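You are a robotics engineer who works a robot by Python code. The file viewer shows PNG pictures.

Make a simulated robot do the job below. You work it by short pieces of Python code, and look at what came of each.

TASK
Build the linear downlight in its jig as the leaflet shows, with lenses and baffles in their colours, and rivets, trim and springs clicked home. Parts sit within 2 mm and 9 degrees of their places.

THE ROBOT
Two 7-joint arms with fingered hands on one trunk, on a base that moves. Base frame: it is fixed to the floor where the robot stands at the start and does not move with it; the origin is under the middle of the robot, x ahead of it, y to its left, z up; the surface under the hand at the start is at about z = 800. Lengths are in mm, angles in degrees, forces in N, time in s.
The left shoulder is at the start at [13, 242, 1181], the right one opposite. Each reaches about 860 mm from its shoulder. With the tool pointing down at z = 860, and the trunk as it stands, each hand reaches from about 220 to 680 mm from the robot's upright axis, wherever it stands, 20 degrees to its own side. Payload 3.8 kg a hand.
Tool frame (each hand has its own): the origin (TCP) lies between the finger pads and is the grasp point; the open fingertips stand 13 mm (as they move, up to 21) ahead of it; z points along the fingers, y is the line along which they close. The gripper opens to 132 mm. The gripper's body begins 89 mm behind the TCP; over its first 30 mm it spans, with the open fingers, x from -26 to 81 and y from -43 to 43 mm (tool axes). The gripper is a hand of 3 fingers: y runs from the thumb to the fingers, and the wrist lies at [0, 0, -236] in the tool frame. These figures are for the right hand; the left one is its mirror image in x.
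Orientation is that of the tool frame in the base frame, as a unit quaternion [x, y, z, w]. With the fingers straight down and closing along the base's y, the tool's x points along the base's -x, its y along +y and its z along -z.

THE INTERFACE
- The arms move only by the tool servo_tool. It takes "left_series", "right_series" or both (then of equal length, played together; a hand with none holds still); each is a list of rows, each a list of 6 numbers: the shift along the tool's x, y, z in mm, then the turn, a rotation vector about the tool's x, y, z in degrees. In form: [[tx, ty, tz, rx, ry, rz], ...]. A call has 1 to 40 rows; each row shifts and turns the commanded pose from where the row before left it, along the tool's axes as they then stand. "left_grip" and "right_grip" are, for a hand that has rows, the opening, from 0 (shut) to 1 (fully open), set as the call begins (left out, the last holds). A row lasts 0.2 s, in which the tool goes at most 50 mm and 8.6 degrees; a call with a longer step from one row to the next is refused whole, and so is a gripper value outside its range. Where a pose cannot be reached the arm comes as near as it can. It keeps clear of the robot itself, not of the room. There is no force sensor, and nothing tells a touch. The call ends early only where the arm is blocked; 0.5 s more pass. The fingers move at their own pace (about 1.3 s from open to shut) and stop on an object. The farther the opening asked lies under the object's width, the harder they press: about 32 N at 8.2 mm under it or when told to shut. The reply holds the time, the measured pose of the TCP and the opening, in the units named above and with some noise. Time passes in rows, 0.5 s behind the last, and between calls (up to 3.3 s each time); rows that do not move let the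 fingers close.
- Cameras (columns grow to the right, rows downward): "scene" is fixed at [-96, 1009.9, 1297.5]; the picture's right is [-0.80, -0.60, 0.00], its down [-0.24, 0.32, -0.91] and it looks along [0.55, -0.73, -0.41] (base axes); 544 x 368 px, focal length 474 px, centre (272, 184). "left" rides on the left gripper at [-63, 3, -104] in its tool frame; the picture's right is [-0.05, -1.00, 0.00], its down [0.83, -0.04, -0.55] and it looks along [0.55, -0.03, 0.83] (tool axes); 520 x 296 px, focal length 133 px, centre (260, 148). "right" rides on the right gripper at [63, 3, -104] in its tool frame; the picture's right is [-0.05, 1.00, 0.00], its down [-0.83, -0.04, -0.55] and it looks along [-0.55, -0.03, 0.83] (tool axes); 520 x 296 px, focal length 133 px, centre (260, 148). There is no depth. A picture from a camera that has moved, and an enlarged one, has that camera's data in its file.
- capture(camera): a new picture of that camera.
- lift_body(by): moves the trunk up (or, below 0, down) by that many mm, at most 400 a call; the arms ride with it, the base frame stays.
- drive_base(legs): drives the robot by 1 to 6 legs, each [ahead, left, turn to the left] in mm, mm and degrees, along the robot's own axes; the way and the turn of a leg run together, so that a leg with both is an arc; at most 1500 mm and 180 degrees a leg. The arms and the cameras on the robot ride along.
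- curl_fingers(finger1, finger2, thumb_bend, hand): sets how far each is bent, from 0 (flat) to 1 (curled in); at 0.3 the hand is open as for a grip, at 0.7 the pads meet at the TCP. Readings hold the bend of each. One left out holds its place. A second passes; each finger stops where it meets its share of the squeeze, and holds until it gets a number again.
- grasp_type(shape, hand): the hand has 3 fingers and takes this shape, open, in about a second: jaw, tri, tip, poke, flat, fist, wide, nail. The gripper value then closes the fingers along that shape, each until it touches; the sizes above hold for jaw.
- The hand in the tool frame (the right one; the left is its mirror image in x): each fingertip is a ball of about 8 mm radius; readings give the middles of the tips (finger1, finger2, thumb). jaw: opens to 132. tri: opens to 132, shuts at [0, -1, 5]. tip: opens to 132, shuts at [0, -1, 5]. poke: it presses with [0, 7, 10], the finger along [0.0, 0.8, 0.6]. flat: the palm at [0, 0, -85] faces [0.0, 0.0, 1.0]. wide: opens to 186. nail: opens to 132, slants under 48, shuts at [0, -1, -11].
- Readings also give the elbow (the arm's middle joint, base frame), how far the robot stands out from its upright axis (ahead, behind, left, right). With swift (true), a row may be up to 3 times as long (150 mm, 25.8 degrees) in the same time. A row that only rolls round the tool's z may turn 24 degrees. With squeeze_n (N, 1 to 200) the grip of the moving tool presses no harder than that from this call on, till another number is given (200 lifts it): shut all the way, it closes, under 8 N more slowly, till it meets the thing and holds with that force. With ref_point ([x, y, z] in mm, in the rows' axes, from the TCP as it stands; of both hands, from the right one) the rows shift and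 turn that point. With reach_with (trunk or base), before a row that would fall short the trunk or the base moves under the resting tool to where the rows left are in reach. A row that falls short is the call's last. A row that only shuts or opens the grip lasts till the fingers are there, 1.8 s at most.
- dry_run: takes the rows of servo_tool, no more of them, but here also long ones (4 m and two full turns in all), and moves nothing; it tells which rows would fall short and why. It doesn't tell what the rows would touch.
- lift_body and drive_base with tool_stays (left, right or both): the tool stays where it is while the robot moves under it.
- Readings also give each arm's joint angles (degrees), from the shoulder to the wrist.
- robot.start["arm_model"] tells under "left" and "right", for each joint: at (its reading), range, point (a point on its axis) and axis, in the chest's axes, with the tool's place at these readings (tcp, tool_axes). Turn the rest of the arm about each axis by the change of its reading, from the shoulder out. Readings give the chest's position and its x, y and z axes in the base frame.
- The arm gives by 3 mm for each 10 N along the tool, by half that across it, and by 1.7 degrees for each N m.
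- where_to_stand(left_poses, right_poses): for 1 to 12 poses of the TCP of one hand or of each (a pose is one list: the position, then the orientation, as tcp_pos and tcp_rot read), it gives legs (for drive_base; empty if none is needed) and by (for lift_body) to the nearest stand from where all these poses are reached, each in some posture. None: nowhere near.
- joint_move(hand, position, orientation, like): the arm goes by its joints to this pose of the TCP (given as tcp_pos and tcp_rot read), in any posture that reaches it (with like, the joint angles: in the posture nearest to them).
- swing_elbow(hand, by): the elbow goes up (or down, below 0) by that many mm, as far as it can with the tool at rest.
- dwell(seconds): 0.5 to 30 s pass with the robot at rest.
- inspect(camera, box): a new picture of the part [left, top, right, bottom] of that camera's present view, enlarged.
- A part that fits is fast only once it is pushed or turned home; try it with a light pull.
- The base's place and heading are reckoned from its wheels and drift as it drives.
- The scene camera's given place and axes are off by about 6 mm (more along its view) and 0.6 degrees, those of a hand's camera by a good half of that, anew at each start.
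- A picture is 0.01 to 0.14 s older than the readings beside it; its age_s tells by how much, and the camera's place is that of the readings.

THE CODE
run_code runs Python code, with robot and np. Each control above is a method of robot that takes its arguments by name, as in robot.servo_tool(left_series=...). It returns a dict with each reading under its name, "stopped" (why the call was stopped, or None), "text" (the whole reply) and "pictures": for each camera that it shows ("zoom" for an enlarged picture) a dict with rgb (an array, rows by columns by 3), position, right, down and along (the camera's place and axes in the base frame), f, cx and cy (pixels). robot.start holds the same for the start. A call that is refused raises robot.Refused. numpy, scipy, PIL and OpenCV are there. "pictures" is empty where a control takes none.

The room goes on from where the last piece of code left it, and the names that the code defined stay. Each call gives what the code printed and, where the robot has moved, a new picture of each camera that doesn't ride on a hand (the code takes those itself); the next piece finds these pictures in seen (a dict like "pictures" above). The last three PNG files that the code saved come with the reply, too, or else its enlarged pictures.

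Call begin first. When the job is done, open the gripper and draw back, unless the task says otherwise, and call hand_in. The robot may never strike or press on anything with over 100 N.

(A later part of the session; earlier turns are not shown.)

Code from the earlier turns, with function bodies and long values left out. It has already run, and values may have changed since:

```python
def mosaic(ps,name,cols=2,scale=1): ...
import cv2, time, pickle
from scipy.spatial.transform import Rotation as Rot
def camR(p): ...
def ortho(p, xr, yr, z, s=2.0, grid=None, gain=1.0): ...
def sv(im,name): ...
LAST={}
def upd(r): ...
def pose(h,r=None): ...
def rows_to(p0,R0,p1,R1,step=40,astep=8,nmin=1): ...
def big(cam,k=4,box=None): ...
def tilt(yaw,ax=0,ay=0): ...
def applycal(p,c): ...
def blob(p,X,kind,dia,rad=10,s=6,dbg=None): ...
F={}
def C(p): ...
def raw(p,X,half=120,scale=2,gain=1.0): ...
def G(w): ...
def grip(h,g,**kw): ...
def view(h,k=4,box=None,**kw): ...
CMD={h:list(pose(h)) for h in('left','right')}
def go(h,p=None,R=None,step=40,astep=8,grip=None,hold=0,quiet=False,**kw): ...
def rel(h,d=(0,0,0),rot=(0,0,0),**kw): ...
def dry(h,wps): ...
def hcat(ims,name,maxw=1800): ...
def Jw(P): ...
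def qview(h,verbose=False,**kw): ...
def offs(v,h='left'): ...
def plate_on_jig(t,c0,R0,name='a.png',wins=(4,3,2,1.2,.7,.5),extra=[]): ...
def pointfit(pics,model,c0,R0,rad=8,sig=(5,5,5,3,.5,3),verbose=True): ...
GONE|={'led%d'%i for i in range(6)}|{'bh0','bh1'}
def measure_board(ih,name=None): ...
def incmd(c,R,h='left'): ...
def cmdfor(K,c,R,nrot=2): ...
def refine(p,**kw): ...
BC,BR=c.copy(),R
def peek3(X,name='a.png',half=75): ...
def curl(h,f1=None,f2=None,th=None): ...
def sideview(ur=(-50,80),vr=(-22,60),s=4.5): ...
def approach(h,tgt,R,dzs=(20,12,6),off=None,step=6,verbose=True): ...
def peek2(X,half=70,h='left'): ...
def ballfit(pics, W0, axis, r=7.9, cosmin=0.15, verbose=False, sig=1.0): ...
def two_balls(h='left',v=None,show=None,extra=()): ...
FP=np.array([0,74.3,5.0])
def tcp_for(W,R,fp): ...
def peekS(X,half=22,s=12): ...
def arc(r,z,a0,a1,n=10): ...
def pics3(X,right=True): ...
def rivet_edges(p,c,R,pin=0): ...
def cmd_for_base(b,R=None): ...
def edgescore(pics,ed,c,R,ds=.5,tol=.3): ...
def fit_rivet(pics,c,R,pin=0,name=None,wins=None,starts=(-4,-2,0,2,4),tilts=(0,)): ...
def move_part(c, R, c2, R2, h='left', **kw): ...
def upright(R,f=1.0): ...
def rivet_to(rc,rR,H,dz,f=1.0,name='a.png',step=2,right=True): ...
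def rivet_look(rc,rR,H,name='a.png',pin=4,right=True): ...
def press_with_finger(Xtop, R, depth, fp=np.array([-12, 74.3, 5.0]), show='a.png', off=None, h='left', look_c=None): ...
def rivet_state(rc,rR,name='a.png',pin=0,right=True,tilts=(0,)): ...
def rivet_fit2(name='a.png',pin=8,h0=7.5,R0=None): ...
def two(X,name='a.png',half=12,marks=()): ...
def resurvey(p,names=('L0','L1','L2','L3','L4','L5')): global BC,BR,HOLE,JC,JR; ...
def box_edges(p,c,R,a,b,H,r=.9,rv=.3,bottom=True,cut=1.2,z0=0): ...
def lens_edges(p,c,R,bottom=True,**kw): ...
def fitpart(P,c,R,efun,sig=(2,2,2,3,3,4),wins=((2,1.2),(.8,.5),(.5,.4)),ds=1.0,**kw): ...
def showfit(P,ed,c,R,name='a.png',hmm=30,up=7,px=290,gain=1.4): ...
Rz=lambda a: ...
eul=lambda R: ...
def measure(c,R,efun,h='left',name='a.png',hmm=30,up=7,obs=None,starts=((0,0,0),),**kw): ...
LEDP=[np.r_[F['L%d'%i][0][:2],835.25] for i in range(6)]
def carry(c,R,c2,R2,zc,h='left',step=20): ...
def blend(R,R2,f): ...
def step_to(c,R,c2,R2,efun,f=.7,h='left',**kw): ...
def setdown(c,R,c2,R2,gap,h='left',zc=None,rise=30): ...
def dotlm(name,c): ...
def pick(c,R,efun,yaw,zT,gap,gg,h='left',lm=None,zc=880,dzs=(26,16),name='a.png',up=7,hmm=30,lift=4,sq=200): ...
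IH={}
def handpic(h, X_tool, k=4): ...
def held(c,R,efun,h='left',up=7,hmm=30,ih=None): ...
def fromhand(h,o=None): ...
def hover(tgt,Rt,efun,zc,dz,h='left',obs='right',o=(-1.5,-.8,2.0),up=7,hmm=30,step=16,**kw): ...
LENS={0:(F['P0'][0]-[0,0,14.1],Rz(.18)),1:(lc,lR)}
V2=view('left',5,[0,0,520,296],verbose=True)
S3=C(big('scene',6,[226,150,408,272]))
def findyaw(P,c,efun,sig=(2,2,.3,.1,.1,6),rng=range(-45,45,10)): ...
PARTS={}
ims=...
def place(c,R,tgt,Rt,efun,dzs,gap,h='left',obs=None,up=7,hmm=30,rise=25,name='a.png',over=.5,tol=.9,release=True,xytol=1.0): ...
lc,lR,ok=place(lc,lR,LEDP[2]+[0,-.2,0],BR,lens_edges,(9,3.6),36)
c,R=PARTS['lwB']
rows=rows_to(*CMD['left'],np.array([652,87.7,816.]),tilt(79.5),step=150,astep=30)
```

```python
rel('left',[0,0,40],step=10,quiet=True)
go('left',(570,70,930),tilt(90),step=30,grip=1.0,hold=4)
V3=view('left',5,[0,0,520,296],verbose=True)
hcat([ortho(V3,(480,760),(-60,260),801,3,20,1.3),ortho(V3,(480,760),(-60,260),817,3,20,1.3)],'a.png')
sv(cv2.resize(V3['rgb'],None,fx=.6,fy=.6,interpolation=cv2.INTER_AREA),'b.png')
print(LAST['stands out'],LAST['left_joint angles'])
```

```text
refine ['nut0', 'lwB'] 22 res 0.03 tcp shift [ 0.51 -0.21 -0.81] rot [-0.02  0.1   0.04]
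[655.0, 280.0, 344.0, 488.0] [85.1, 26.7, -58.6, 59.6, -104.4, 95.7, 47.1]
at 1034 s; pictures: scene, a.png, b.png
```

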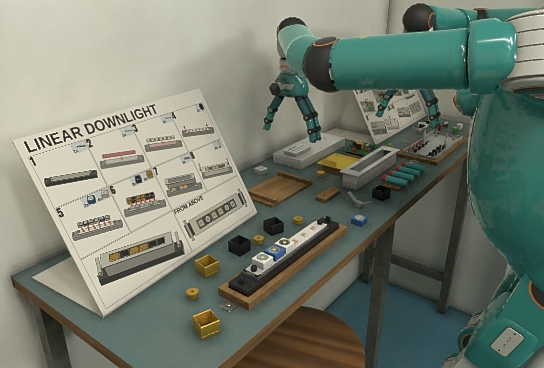

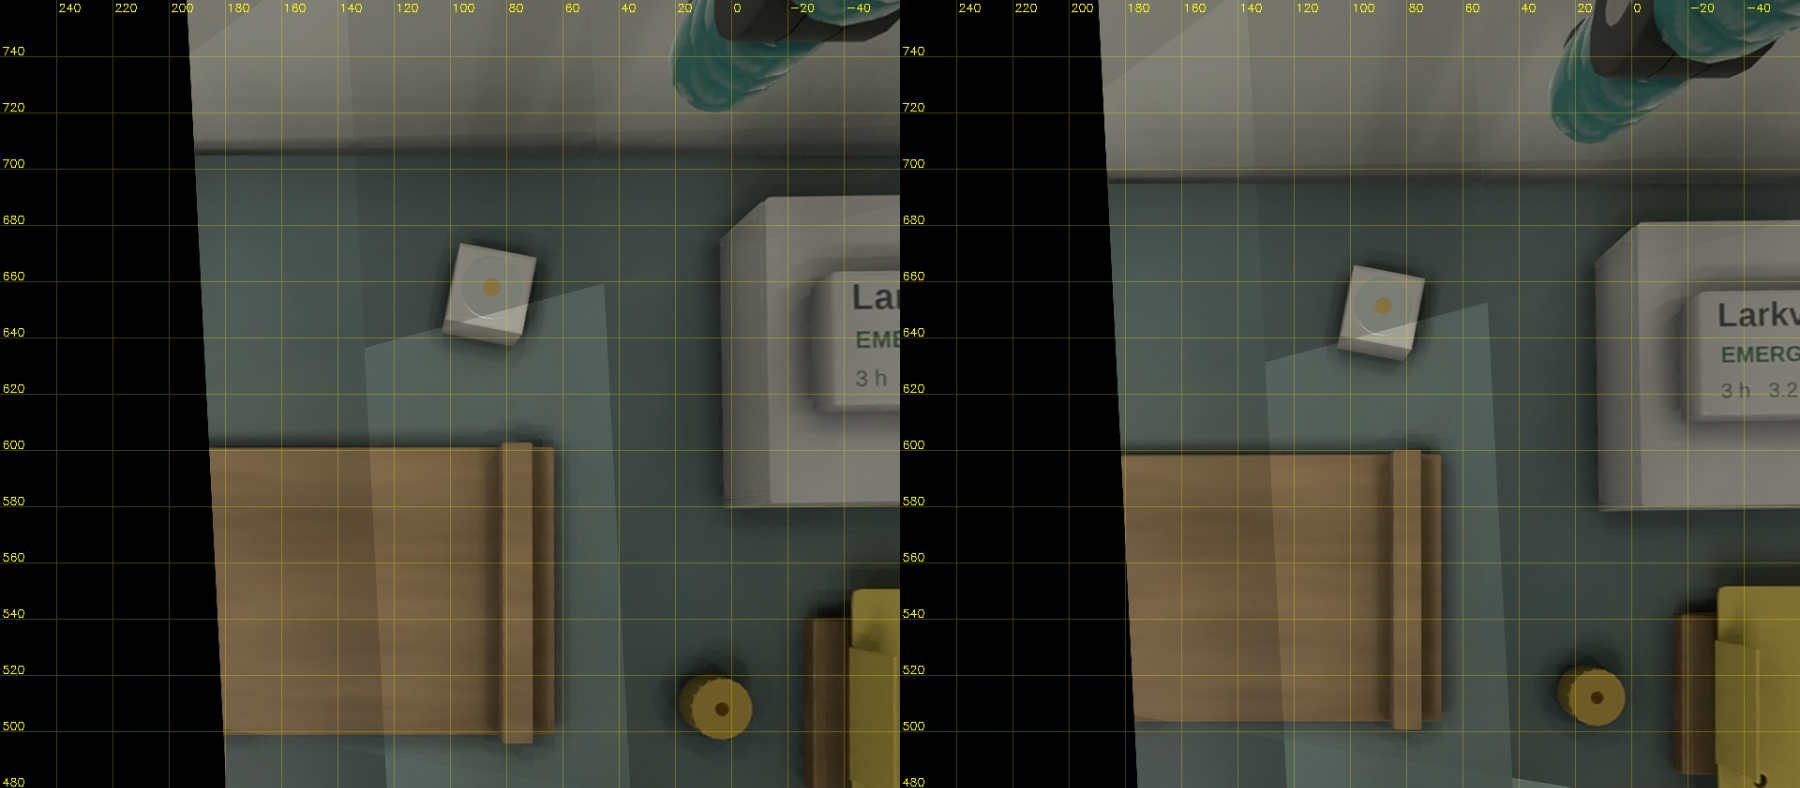

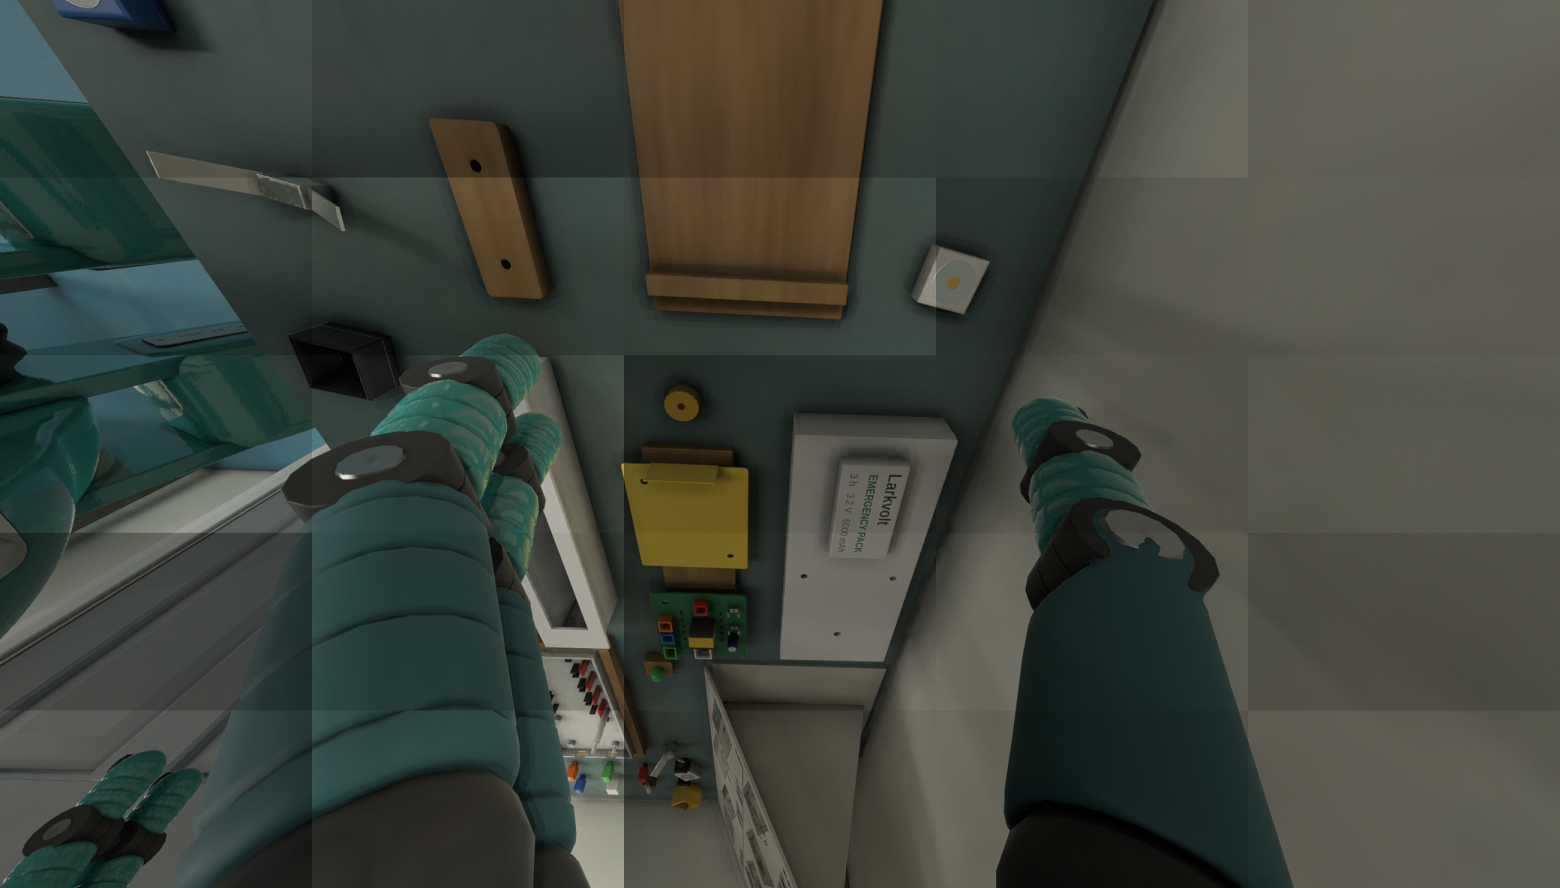

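```python
go('left',(500,150,940),tilt(130),step=30,grip=G(50),hold=2)
go('right',(380,-260,960),tilt(90),step=30,hold=1)
r=upd(robot.lift_body(by=-70,tool_stays='both')); print(r['text'])
```

```text
time: 1039.2
left_tcp_pos: [498.9, 148.5, 941.6]
left_tcp_rot: [0.905, -0.424, -0.001, -0.002]
left_finger_gap: 49.9
left_shape: jaw
left_bend: [0.55, 0.55, 0.55]
left_fingertips: [[-11.5, 32.0, 6.0], [11.5, 33.2, 4.7], [0.0, -33.4, 4.0]]
left_joint angles: [89.6, 51.3, -42.3, 101.6, -96.1, 112.4, 105.3]
left_elbow: [360.4, 387.8, 1069.3]
right_tcp_pos: [380.8, -260.5, 959.3]
right_tcp_rot: [-0.707, 0.708, -0.001, 0.001]
right_finger_gap: 132.2
right_shape: jaw
right_bend: [0.3, 0.3, 0.28]
right_fingertips: [[12.3, 73.8, 5.4], [-11.5, 73.7, 5.1], [-0.6, -75.4, 5.5]]
right_joint angles: [83.7, 86.5, -41.6, 129.7, 103.6, -98.4, -113.9]
right_elbow: [233.0, -517.3, 1146.3]
trunk travel left (down, up): [-410.0, 72.0]
robot x, y, heading: [2.6, -0.3, -0.0]
stands out: [561.0, 280.0, 463.0, 581.0]
chest position: [29.4, 0.1, 1111.3]
chest axes: [[0.9233, 0.0, -0.384], [0.0, 1.0, 0.0], [0.384, 0.0, 0.9233]]
at 1039 s; pictures: scene
```

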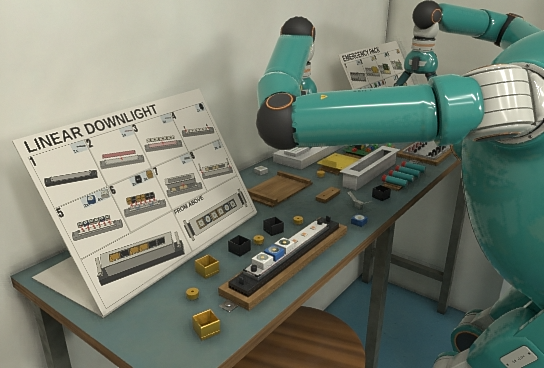

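```python
print([j['range'] for j in robot.start['arm_model']['left']['joints']] if 'joints' in robot.start['arm_model']['left'] else robot.start['arm_model']['left'])
for yaw in (169.5,79.5,-10.5,-100.5):
    print(yaw,dry('left',[((600,100,930),tilt(yaw)),((652,87.7,880),tilt(yaw)),((652,87.7,816),tilt(yaw))]))
for yaw in (90,0,-90):
    for p in ((465,-590),(460,-690),(460,-520)):
        print(yaw,p,dry('right',[((420,-450,960),tilt(yaw)),(p+(900,),tilt(yaw)),(p+(816,),tilt(yaw))]))
```

```text
{'at': [29.75, 124.2, -1.64, 126.0, -50.53, 87.43, -53.11], 'range': [[-66.0, 170.0], [-23.0, 147.0], [-147.0, 147.0], [2.0, 144.0], [-164.0, 164.0], [-115.0, 115.0], [-172.0, 172.0]], 'point': [[20.0, 173.9, 0.0], [30.1, 242.1, 2.6], [16.1, 323.2, 53.4], [9.4, 508.6, 185.3], [97.3, 469.3, 211.3], [258.8, 348.0, 223.1], [265.9, 347.9, 168.6]], 'axis': [[0.0, -0.9553, -0.2955], [0.8682, -0.1467, 0.4741], [0.1452, -0.8385, -0.5252], [0.4496, 0.5288, -0.7199], [-0.7984, 0.5993, -0.0583], [0.5951, 0.8001, 0.0762], [-0.128, 0.0008, 0.9918]], 'slides': [False, False, False, False, False, False, False], 'tcp': [289.1, 347.8, -11.3], 'tool_axes': [[-0.9918, -0.0005, -0.128], [-0.0004, 1.0, -0.0008], [0.128, -0.0008, -0.9918]]}
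169.5 every row is in reach
79.5 every row is in reach
-10.5 every row is in reach
-100.5 left hand would fall short: row 5, 6, 7 (row 5: joint 3, 7 at its end (1 is at the shoulder); short by 21.0 mm and 25.0 degrees; another posture of the arm reaches the last pose; with reach_with the robot looks for a place from which the rows are in reach)
90 (465, -590) right hand would fall short: row 4, 5 (row 4: joint 7 at its end (1 is at the shoulder); short by 54.0 mm and 0.0 degrees; another posture of the arm reaches the last pose; with reach_with the robot looks for a place from which the rows are in reach)
90 (460, -690) right hand would fall short: row 3, 4, 5 (row 3: joint 7 at its end (1 is at the shoulder); short by 23.0 mm and 2.0 degrees; another posture of the arm reaches the last pose; with reach_with the robot looks for a place from which the rows are in reach)
90 (460, -520) every row is in reach
0 (465, -590) every row is in reach
0 (460, -690) every row is in reach
0 (460, -520) every row is in reach
-90 (465, -590) every row is in reach
-90 (460, -690) every row is in reach
-90 (460, -520) every row is in reach
at 1039 s; pictures: scene
```

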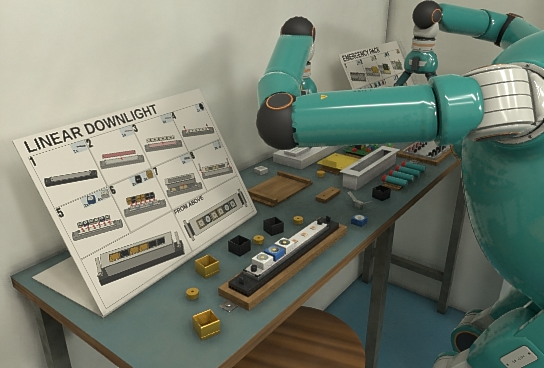

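```python
c,R=PARTS['lwB']
go('left',(590,100,930),tilt(169.5),step=20,grip=G(36),hold=5)
lc,lR=pick(c,R,lens_edges,169.5,816.3,36,21.3,lm='lwB',lift=4,zc=880,dzs=(32,18))
print(LAST['left_joint angles'],LAST['left_elbow'])
```

```text
part [651.92  87.87 800.76] [  0.38   0.22 -10.56] sc [136. 126.] in hand [ 1.74 -0.63 47.38] [-0.11 -0.38 90.16] off [-1.85 -0.17 -0.16  0.02  0.11  0.1 ] 1
part [651.97  87.9  800.77] [  0.52   0.02 -10.64] sc [132. 157.] in hand [ 0.08  0.52 33.68] [ 0.04 -0.48 90.32] off [-1.88  0.51 -0.01  0.07  0.16  0.28] 1
part [652.12  87.79 800.62] [  0.2    0.17 -10.75] sc [ 91. 177.] in hand [-2.1   1.24 13.81] [-0.03 -0.14 89.89] off [ 0.61  0.87 -1.96  0.13  0.26 -0.03] 1
trim [-2.32 -0.8   1.88]
gap 23.6 [[-12.3, 19.8, 4.7], [11.6, 20.5, 5.0], [0.1, -20.3, 3.7]]
held [-0.36  0.11 13.92] [ 0.4 -0.8  0.2] sc [150.]
[101.5, 27.2, -66.0, 43.4, -100.3, 88.0, 116.1] [394.9, 242.0, 1071.1]
at 1054 s; pictures: scene, a.png
```

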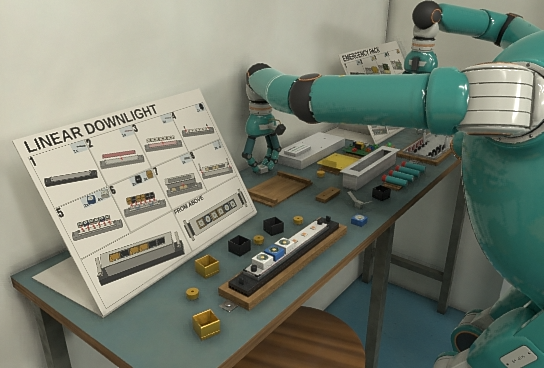

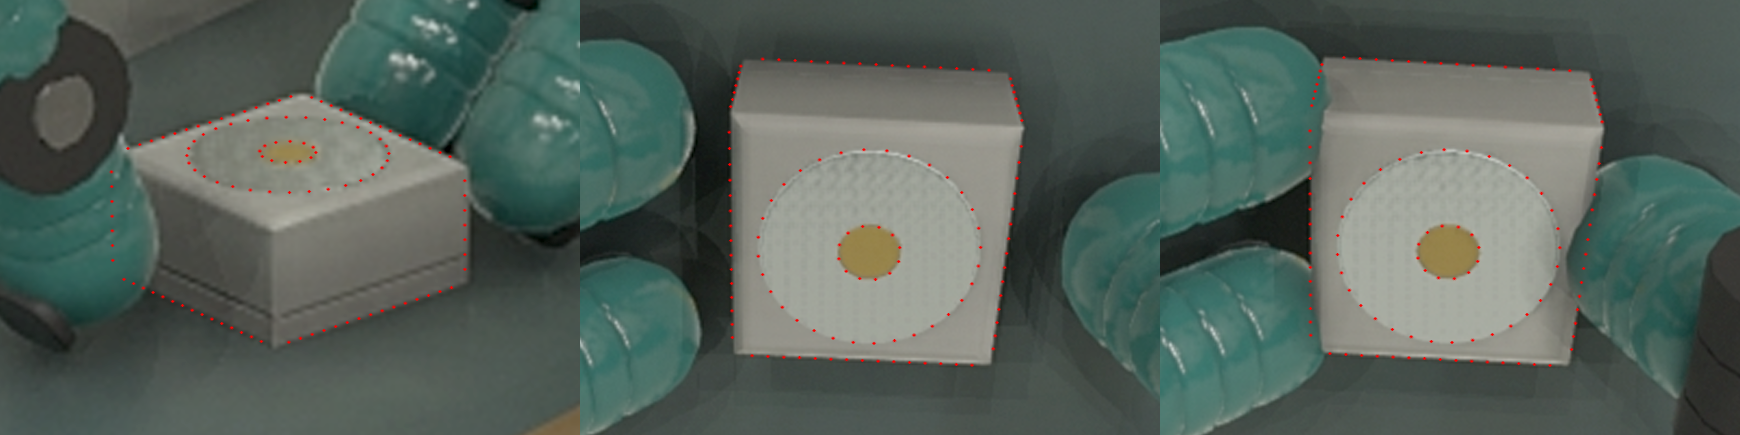

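```python
print(dry('left',[((652,88,860),tilt(169.5)),((430,195,860),tilt(165)),((430,195,815),tilt(165))]))
rel('left',[-5,0,36],step=5,quiet=True)
go('left',(431,194.5,855),tilt(165),step=14,astep=3,hold=2)
go('left',(431,194.5,826),step=4,hold=2); v=qview('left'); print(offs(v),v['nlm']); held(None,None,lens_edges,ih=IH['left'])
zb=v['tcpm'][0][2]-max(IH['left'][0][2],15.0); print('lowest',zb)
rel('left',[0,0,800.6-zb-.4],step=1.5,hold=3); grip('left',G(36)); rel('left',hold=3); rel('left',[0,0,30],step=5)
c,R,v,im=measure(np.array([430,195,800.6]),Rz(-15),lens_edges,name=None,sig=(2,2,.3,.1,.1,4),starts=((0,0,0),(1.5,0,0),(-1.5,0,0),(0,1.5,0),(0,-1.5,0)))
PARTS['lwB']=(c,R); dotlm('lwB',np.r_[c[:2],800.6])
go('left',(420,260,930),tilt(100),step=25)
go('right',(410,-450,970),tilt(0),step=30)
go('right',(440,-600,930),tilt(-90),step=30,hold=3)
V4=view('right',5,[0,0,520,296],verbose=True)
hcat([ortho(V4,(330,580),(-780,-460),812,3.5,20,1.3)]+im[:1],'a.png')
sv(cv2.resize(V4['rgb'],None,fx=.6,fy=.6,interpolation=cv2.INTER_AREA),'b.png')
```

```text
every row is in reach
[-0.58 -0.03 -0.15  0.14  0.51  0.07] 2
held [-0.29  0.07 13.94] [ 0.4 -1.   0.1] sc [142.]
lowest 810.8500445986842
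part [430.39 194.77 800.75] [  0.37   0.02 -14.81] sc [131. 157.] in hand [ 0.31 -0.69 44.52] [ 0.51 -0.39 89.89] off [-0.68 -0.4  -0.08  0.12  0.52  0.08] 3
lwB [430.21 194.78 814.7 ]
refine [] 0 res None tcp shift [0. 0. 0.] rot [0. 0. 0.]
at 1078 s; pictures: scene, a.png, b.png
```

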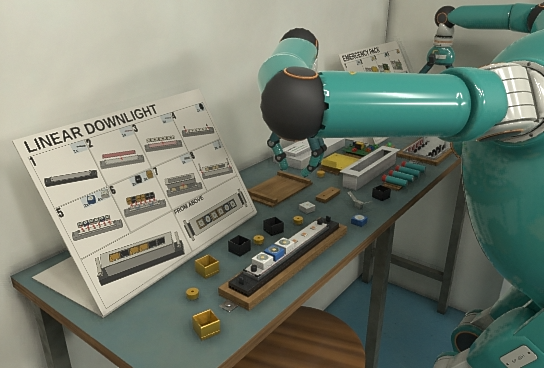

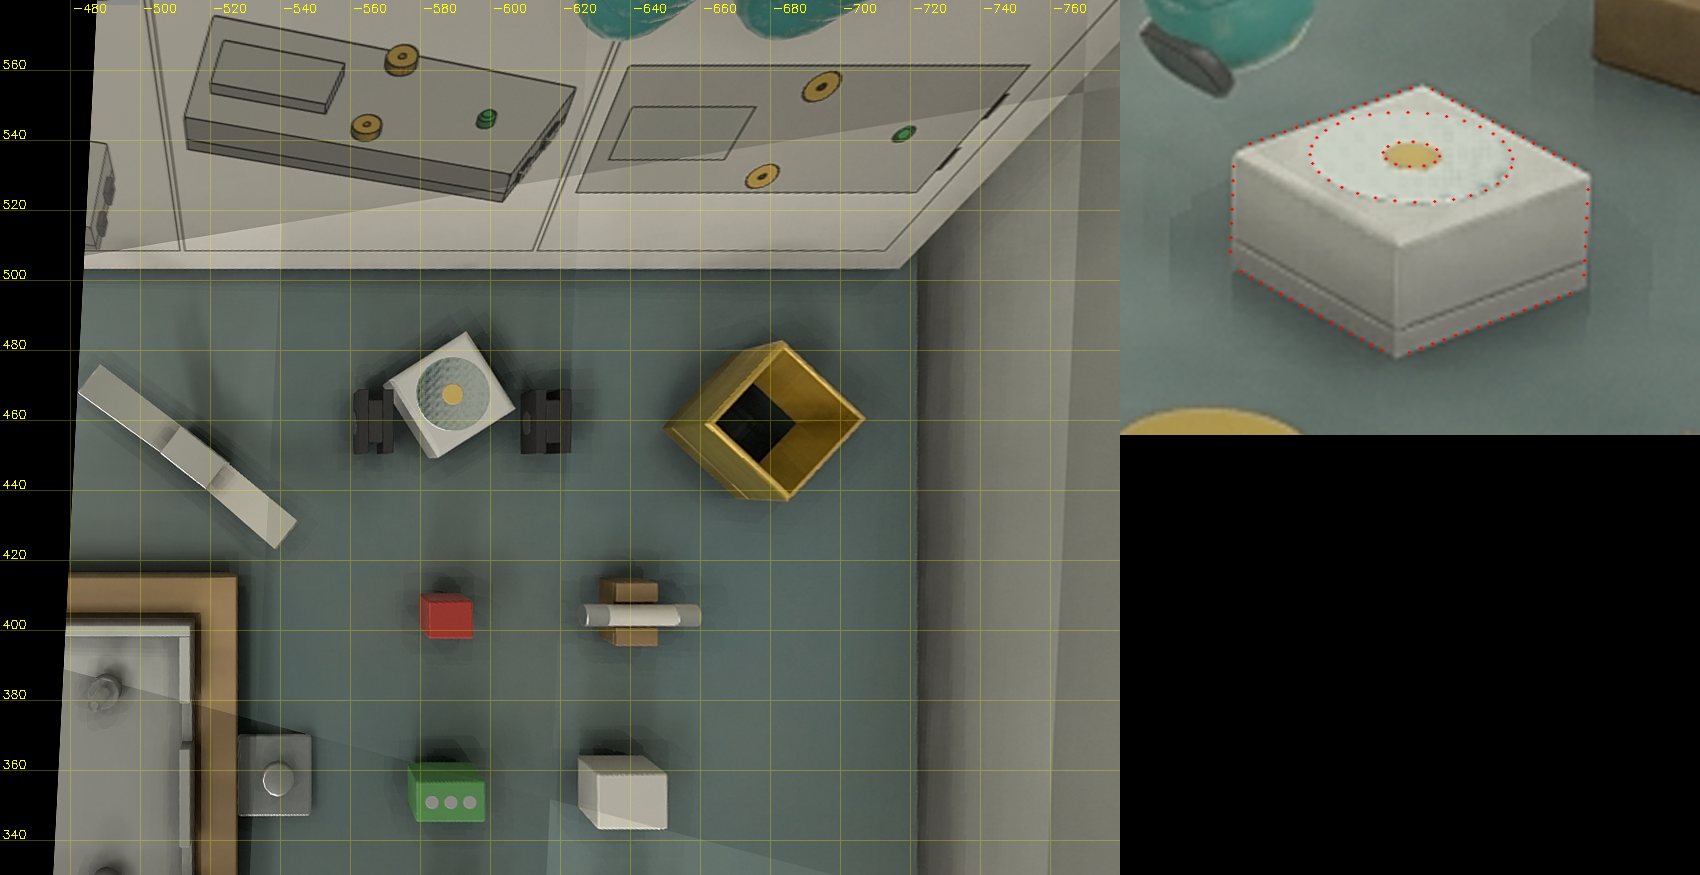

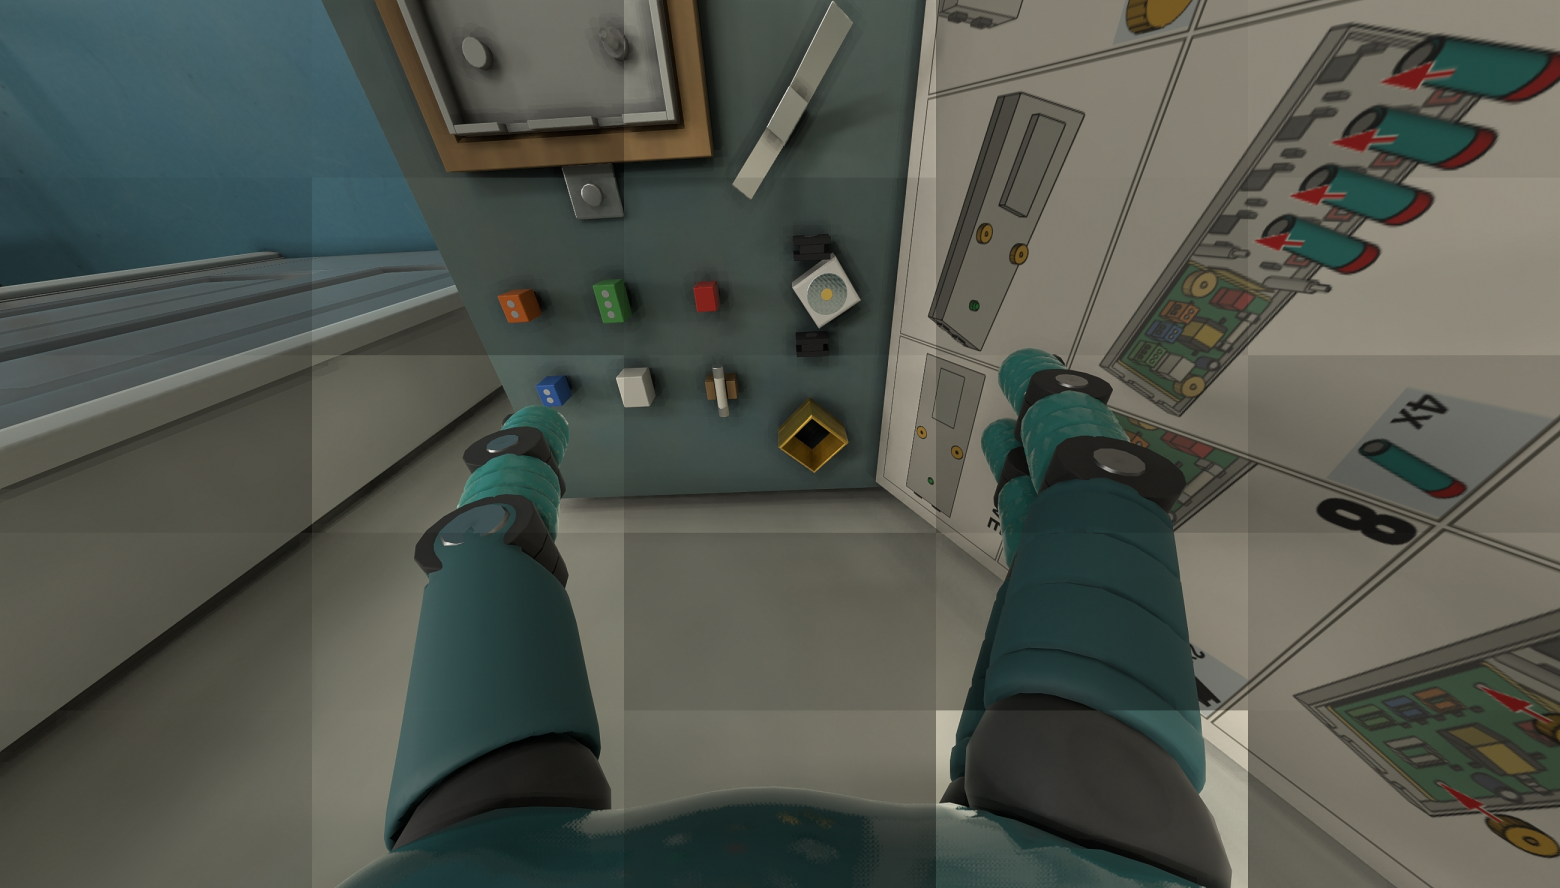

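```python
b=blob(V4,(467,-589,814.6),'orange',6); print(b)
F['lwR']=[b[1],'orange',6]
go('right',(445,-545,890),tilt(-90),step=20,grip=G(60),hold=6)
V5=view('right',5,[104,0,416,237],verbose=True)
go('right',(420,-640,890),tilt(-110),step=20,hold=3)
V6=view('right',5,[104,0,416,237],verbose=True)
go('right',(440,-590,890),tilt(-10),step=20,hold=3)
V7=view('right',5,[0,0,520,237],verbose=True)
mosaic([raw(p,(445,-600,808),420,1.1,1.4) for p in (V4,V5,V6,V7)],'a.png',cols=2)
c,R,ed,sc=findyaw([V4,V5,V6,V7],F['lwR'][0]-[0,0,14.1],lens_edges,sig=(2,2,2,.1,.1,6),rng=(30,35)); print(c,eul(R),sc); PARTS['lwR']=(c,R)
showfit([V4,V5,V6,V7],ed,c,R,'b.png',hmm=45,px=225,gain=1.8);
```

```text
(array([1378.42,  490.86]), array([ 467.11, -588.8 ,  814.6 ]), np.float64(6.0473357064085995))
refine [] 0 res None tcp shift [0. 0. 0.] rot [0. 0. 0.]
refine ['lwR'] 0 res 0.01 tcp shift [-0.2  -0.99  0.12] rot [-0.03  0.    0.01]
refine ['lwR'] 0 res 0.02 tcp shift [-0.87 -0.43 -0.42] rot [ 0.03 -0.02 -0.  ]
[ 467.18 -588.78  800.54] [ 0.47 -0.07 32.47] [146.18665285256333, 19.56525049204074, 173.72811388187324, 169.07024637405658]
at 1087 s; pictures: scene, a.png, b.png
```

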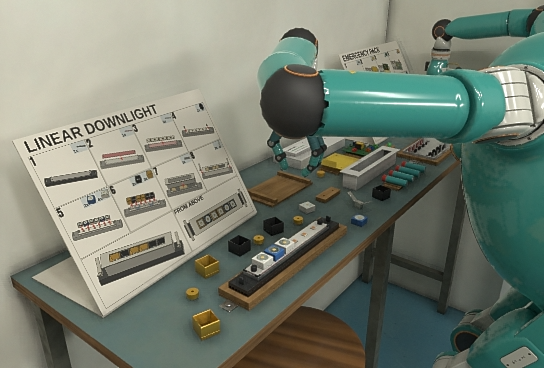

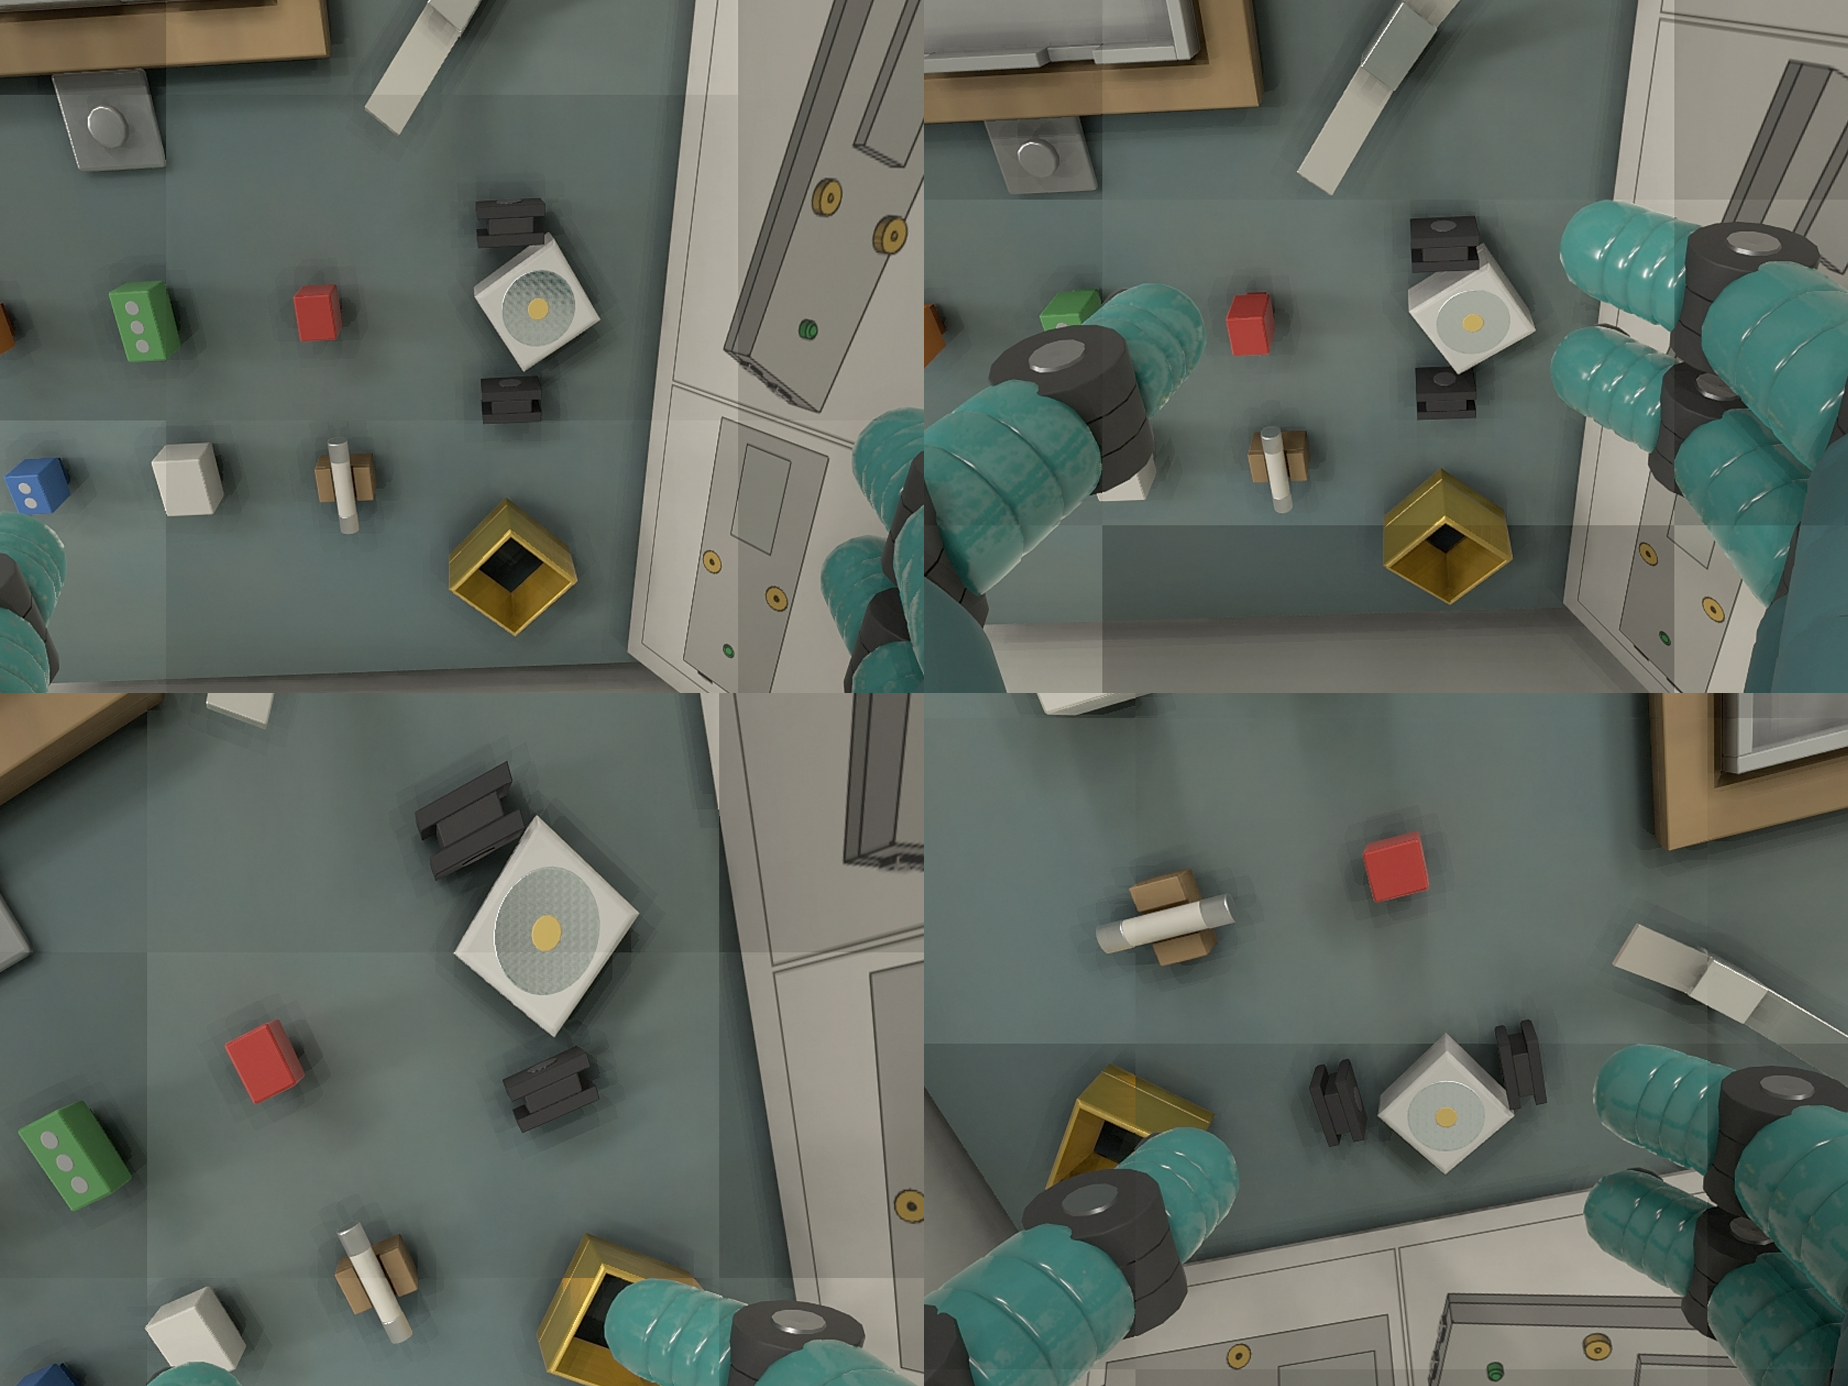

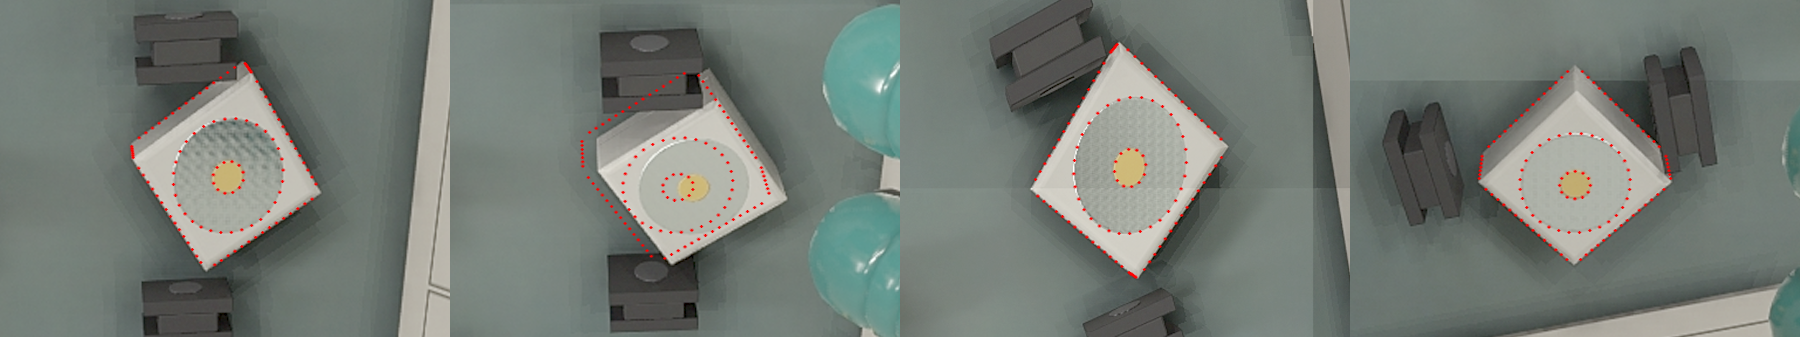

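```python
V5=refine(applycal(V5,np.r_[camR(V5).T@np.array([-3,0,0.]),0,0,0]))
ims=[ortho(p,(390,510),(-640,-540),z,4.5,10,1.9) for z in (811,815) for p in (V4,V6,V7,V5)]
mosaic(ims,'a.png',cols=4)
```

```text
refine ['lwR'] 0 res 0.01 tcp shift [-0.07  0.29 -0.18] rot [ 0.02 -0.   -0.  ]
at 1087 s; pictures: a.png
```

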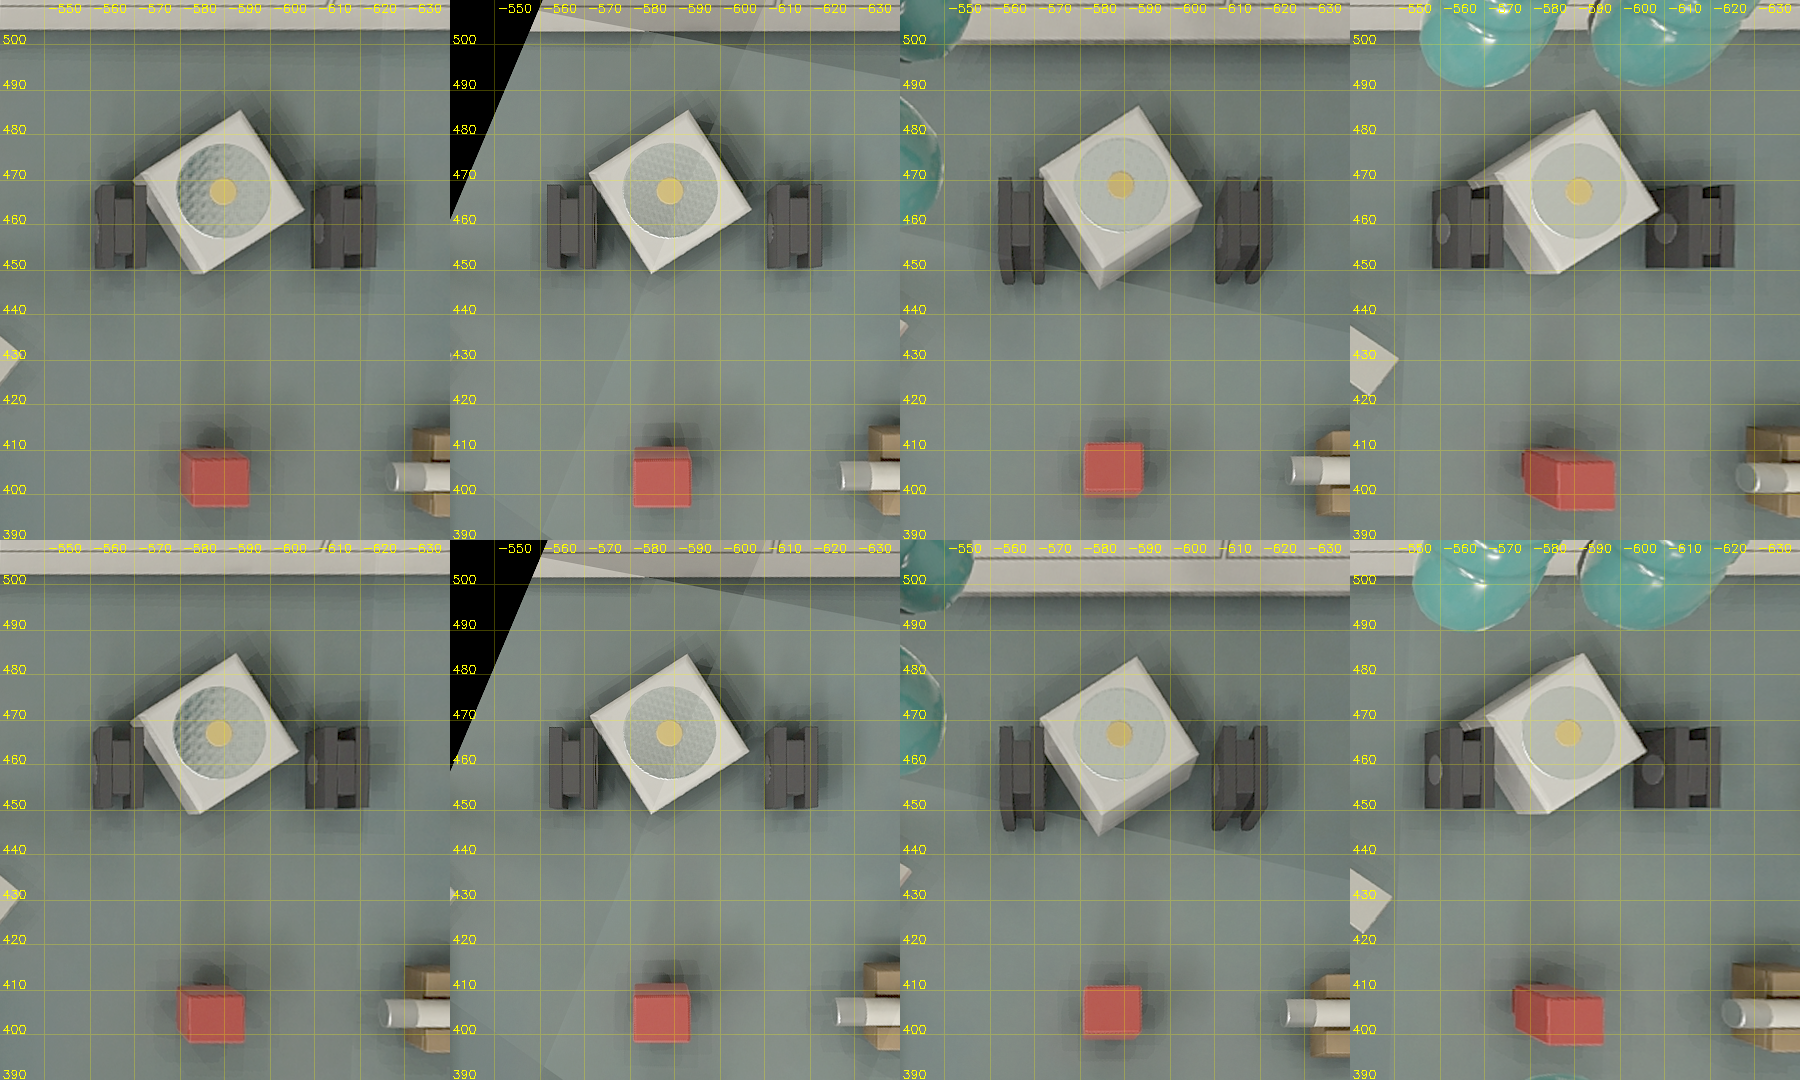

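```python
lc,lR=PARTS['lwR']; yw=eul(lR)[2]
Rd=tilt(yw-135,17,0)
W=np.array([lc[0],lc[1],822.3])
print(dry('right',[(tcp_for(W+[0,0,60],Rd,FP),Rd),(tcp_for(W,Rd,FP),Rd),(tcp_for(W+[-12,-3,0],Rz(-yw)*Rd,FP),Rz(-yw)*Rd)]))
go('right',(420,-580,920),tilt(-60),step=20,grip=1.0,hold=2)
go('right',tcp_for(W+[0,0,50],Rd,FP),Rd,step=20,hold=2)
def rlook(c,R,efun,name=None,h='right',hmm=45,up=7,rng=(0,),z=True):
    # part pose as seen from the hand camera placed by my tracked command
    upd(robot.dwell(seconds=.5)); T,Rt=CMD[h]; q=handpic(h,Rt.inv().apply(c+[0,0,up]-T),k=3)
    st=[(0,0,0),(2,0,0),(-2,0,0),(0,2,0),(0,-2,0)]
    f=max((fitpart([q],c+np.array(s,float),Rz(y)*R,efun,sig=(3,3,2,.15,.15,5)) for s in st for y in rng),key=lambda f:sum(f[3]))
    print('seen',f[0].round(2),eul(f[1]).round(1),'sc',np.round(f[3]),'reading-cmd',(pose(h)[0]-T).round(1))
    return f[0],f[1],showfit([q],f[2],f[0],f[1],name,hmm=hmm,up=up,gain=1.8)
ims=[]; c,R=lc,lR
for dz in (24,12):
    go('right',tcp_for(np.r_[c[:2],822.3+dz],Rd,FP),Rd,step=6,hold=2); c,R,im=rlook(c,R,lens_edges); ims+=im
hcat(ims,'a.png')
```

```text
every row is in reach
seen [ 467.42 -588.75  802.53] [ 0.8  0.5 32. ] sc [97.] reading-cmd [ 1.2  0.4 -0.4]
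seen [ 467.74 -588.41  801.81] [ 1.5  0.7 31.7] sc [85.] reading-cmd [ 0.5  0.4 -0.5]
at 1094 s; pictures: scene, a.png
```

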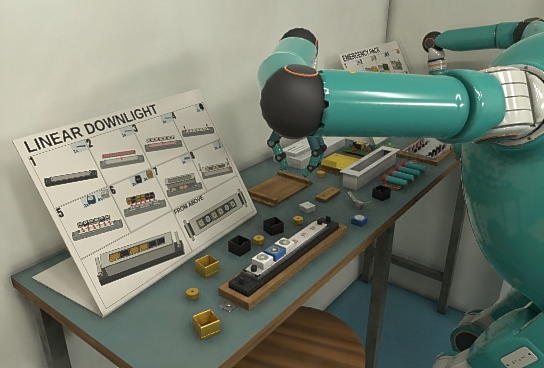

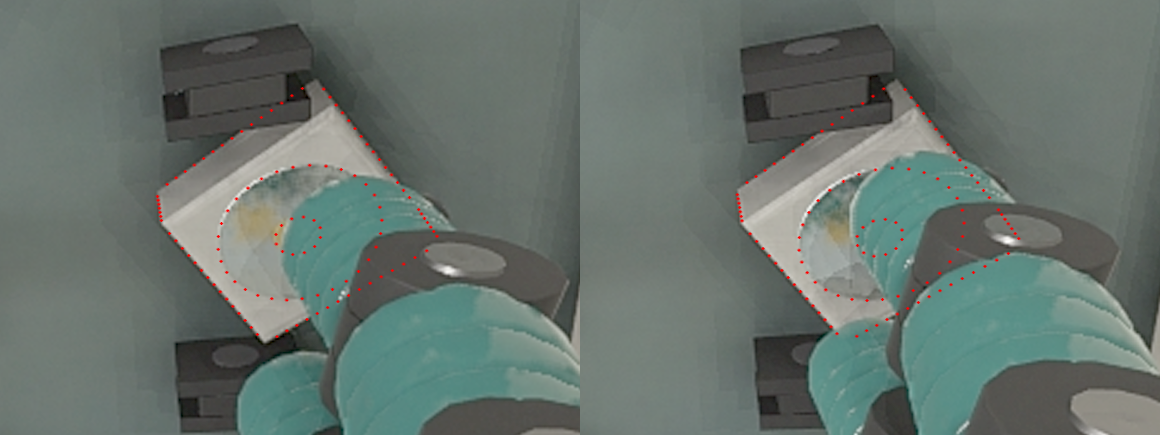

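```python
W=np.r_[c[:2],821.2]
go('right',tcp_for(W,Rd,FP),Rd,step=1.5,hold=3); c1,R1,i1=rlook(c,R,lens_edges)
for a in (4,8,12,16):
    Ra=Rz(-a)*Rd; go('right',tcp_for(W+[0,-a/16*.8,0],Ra,FP),Ra,step=3,astep=2,quiet=True)
c2,R2,i2=rlook(c,Rz(-16)*R,lens_edges,rng=(0,8,16))
hcat(i1+i2,'a.png')
```

```text
seen [ 466.64 -587.6   801.01] [ 1.8  0.9 32. ] sc [62.] reading-cmd [ 1.7 -0.1  0.9]
seen [ 467.41 -589.02  800.57] [ 1.5  0.7 31.6] sc [59.] reading-cmd [0.3 0.1 0.7]
at 1101 s; pictures: scene, a.png
```

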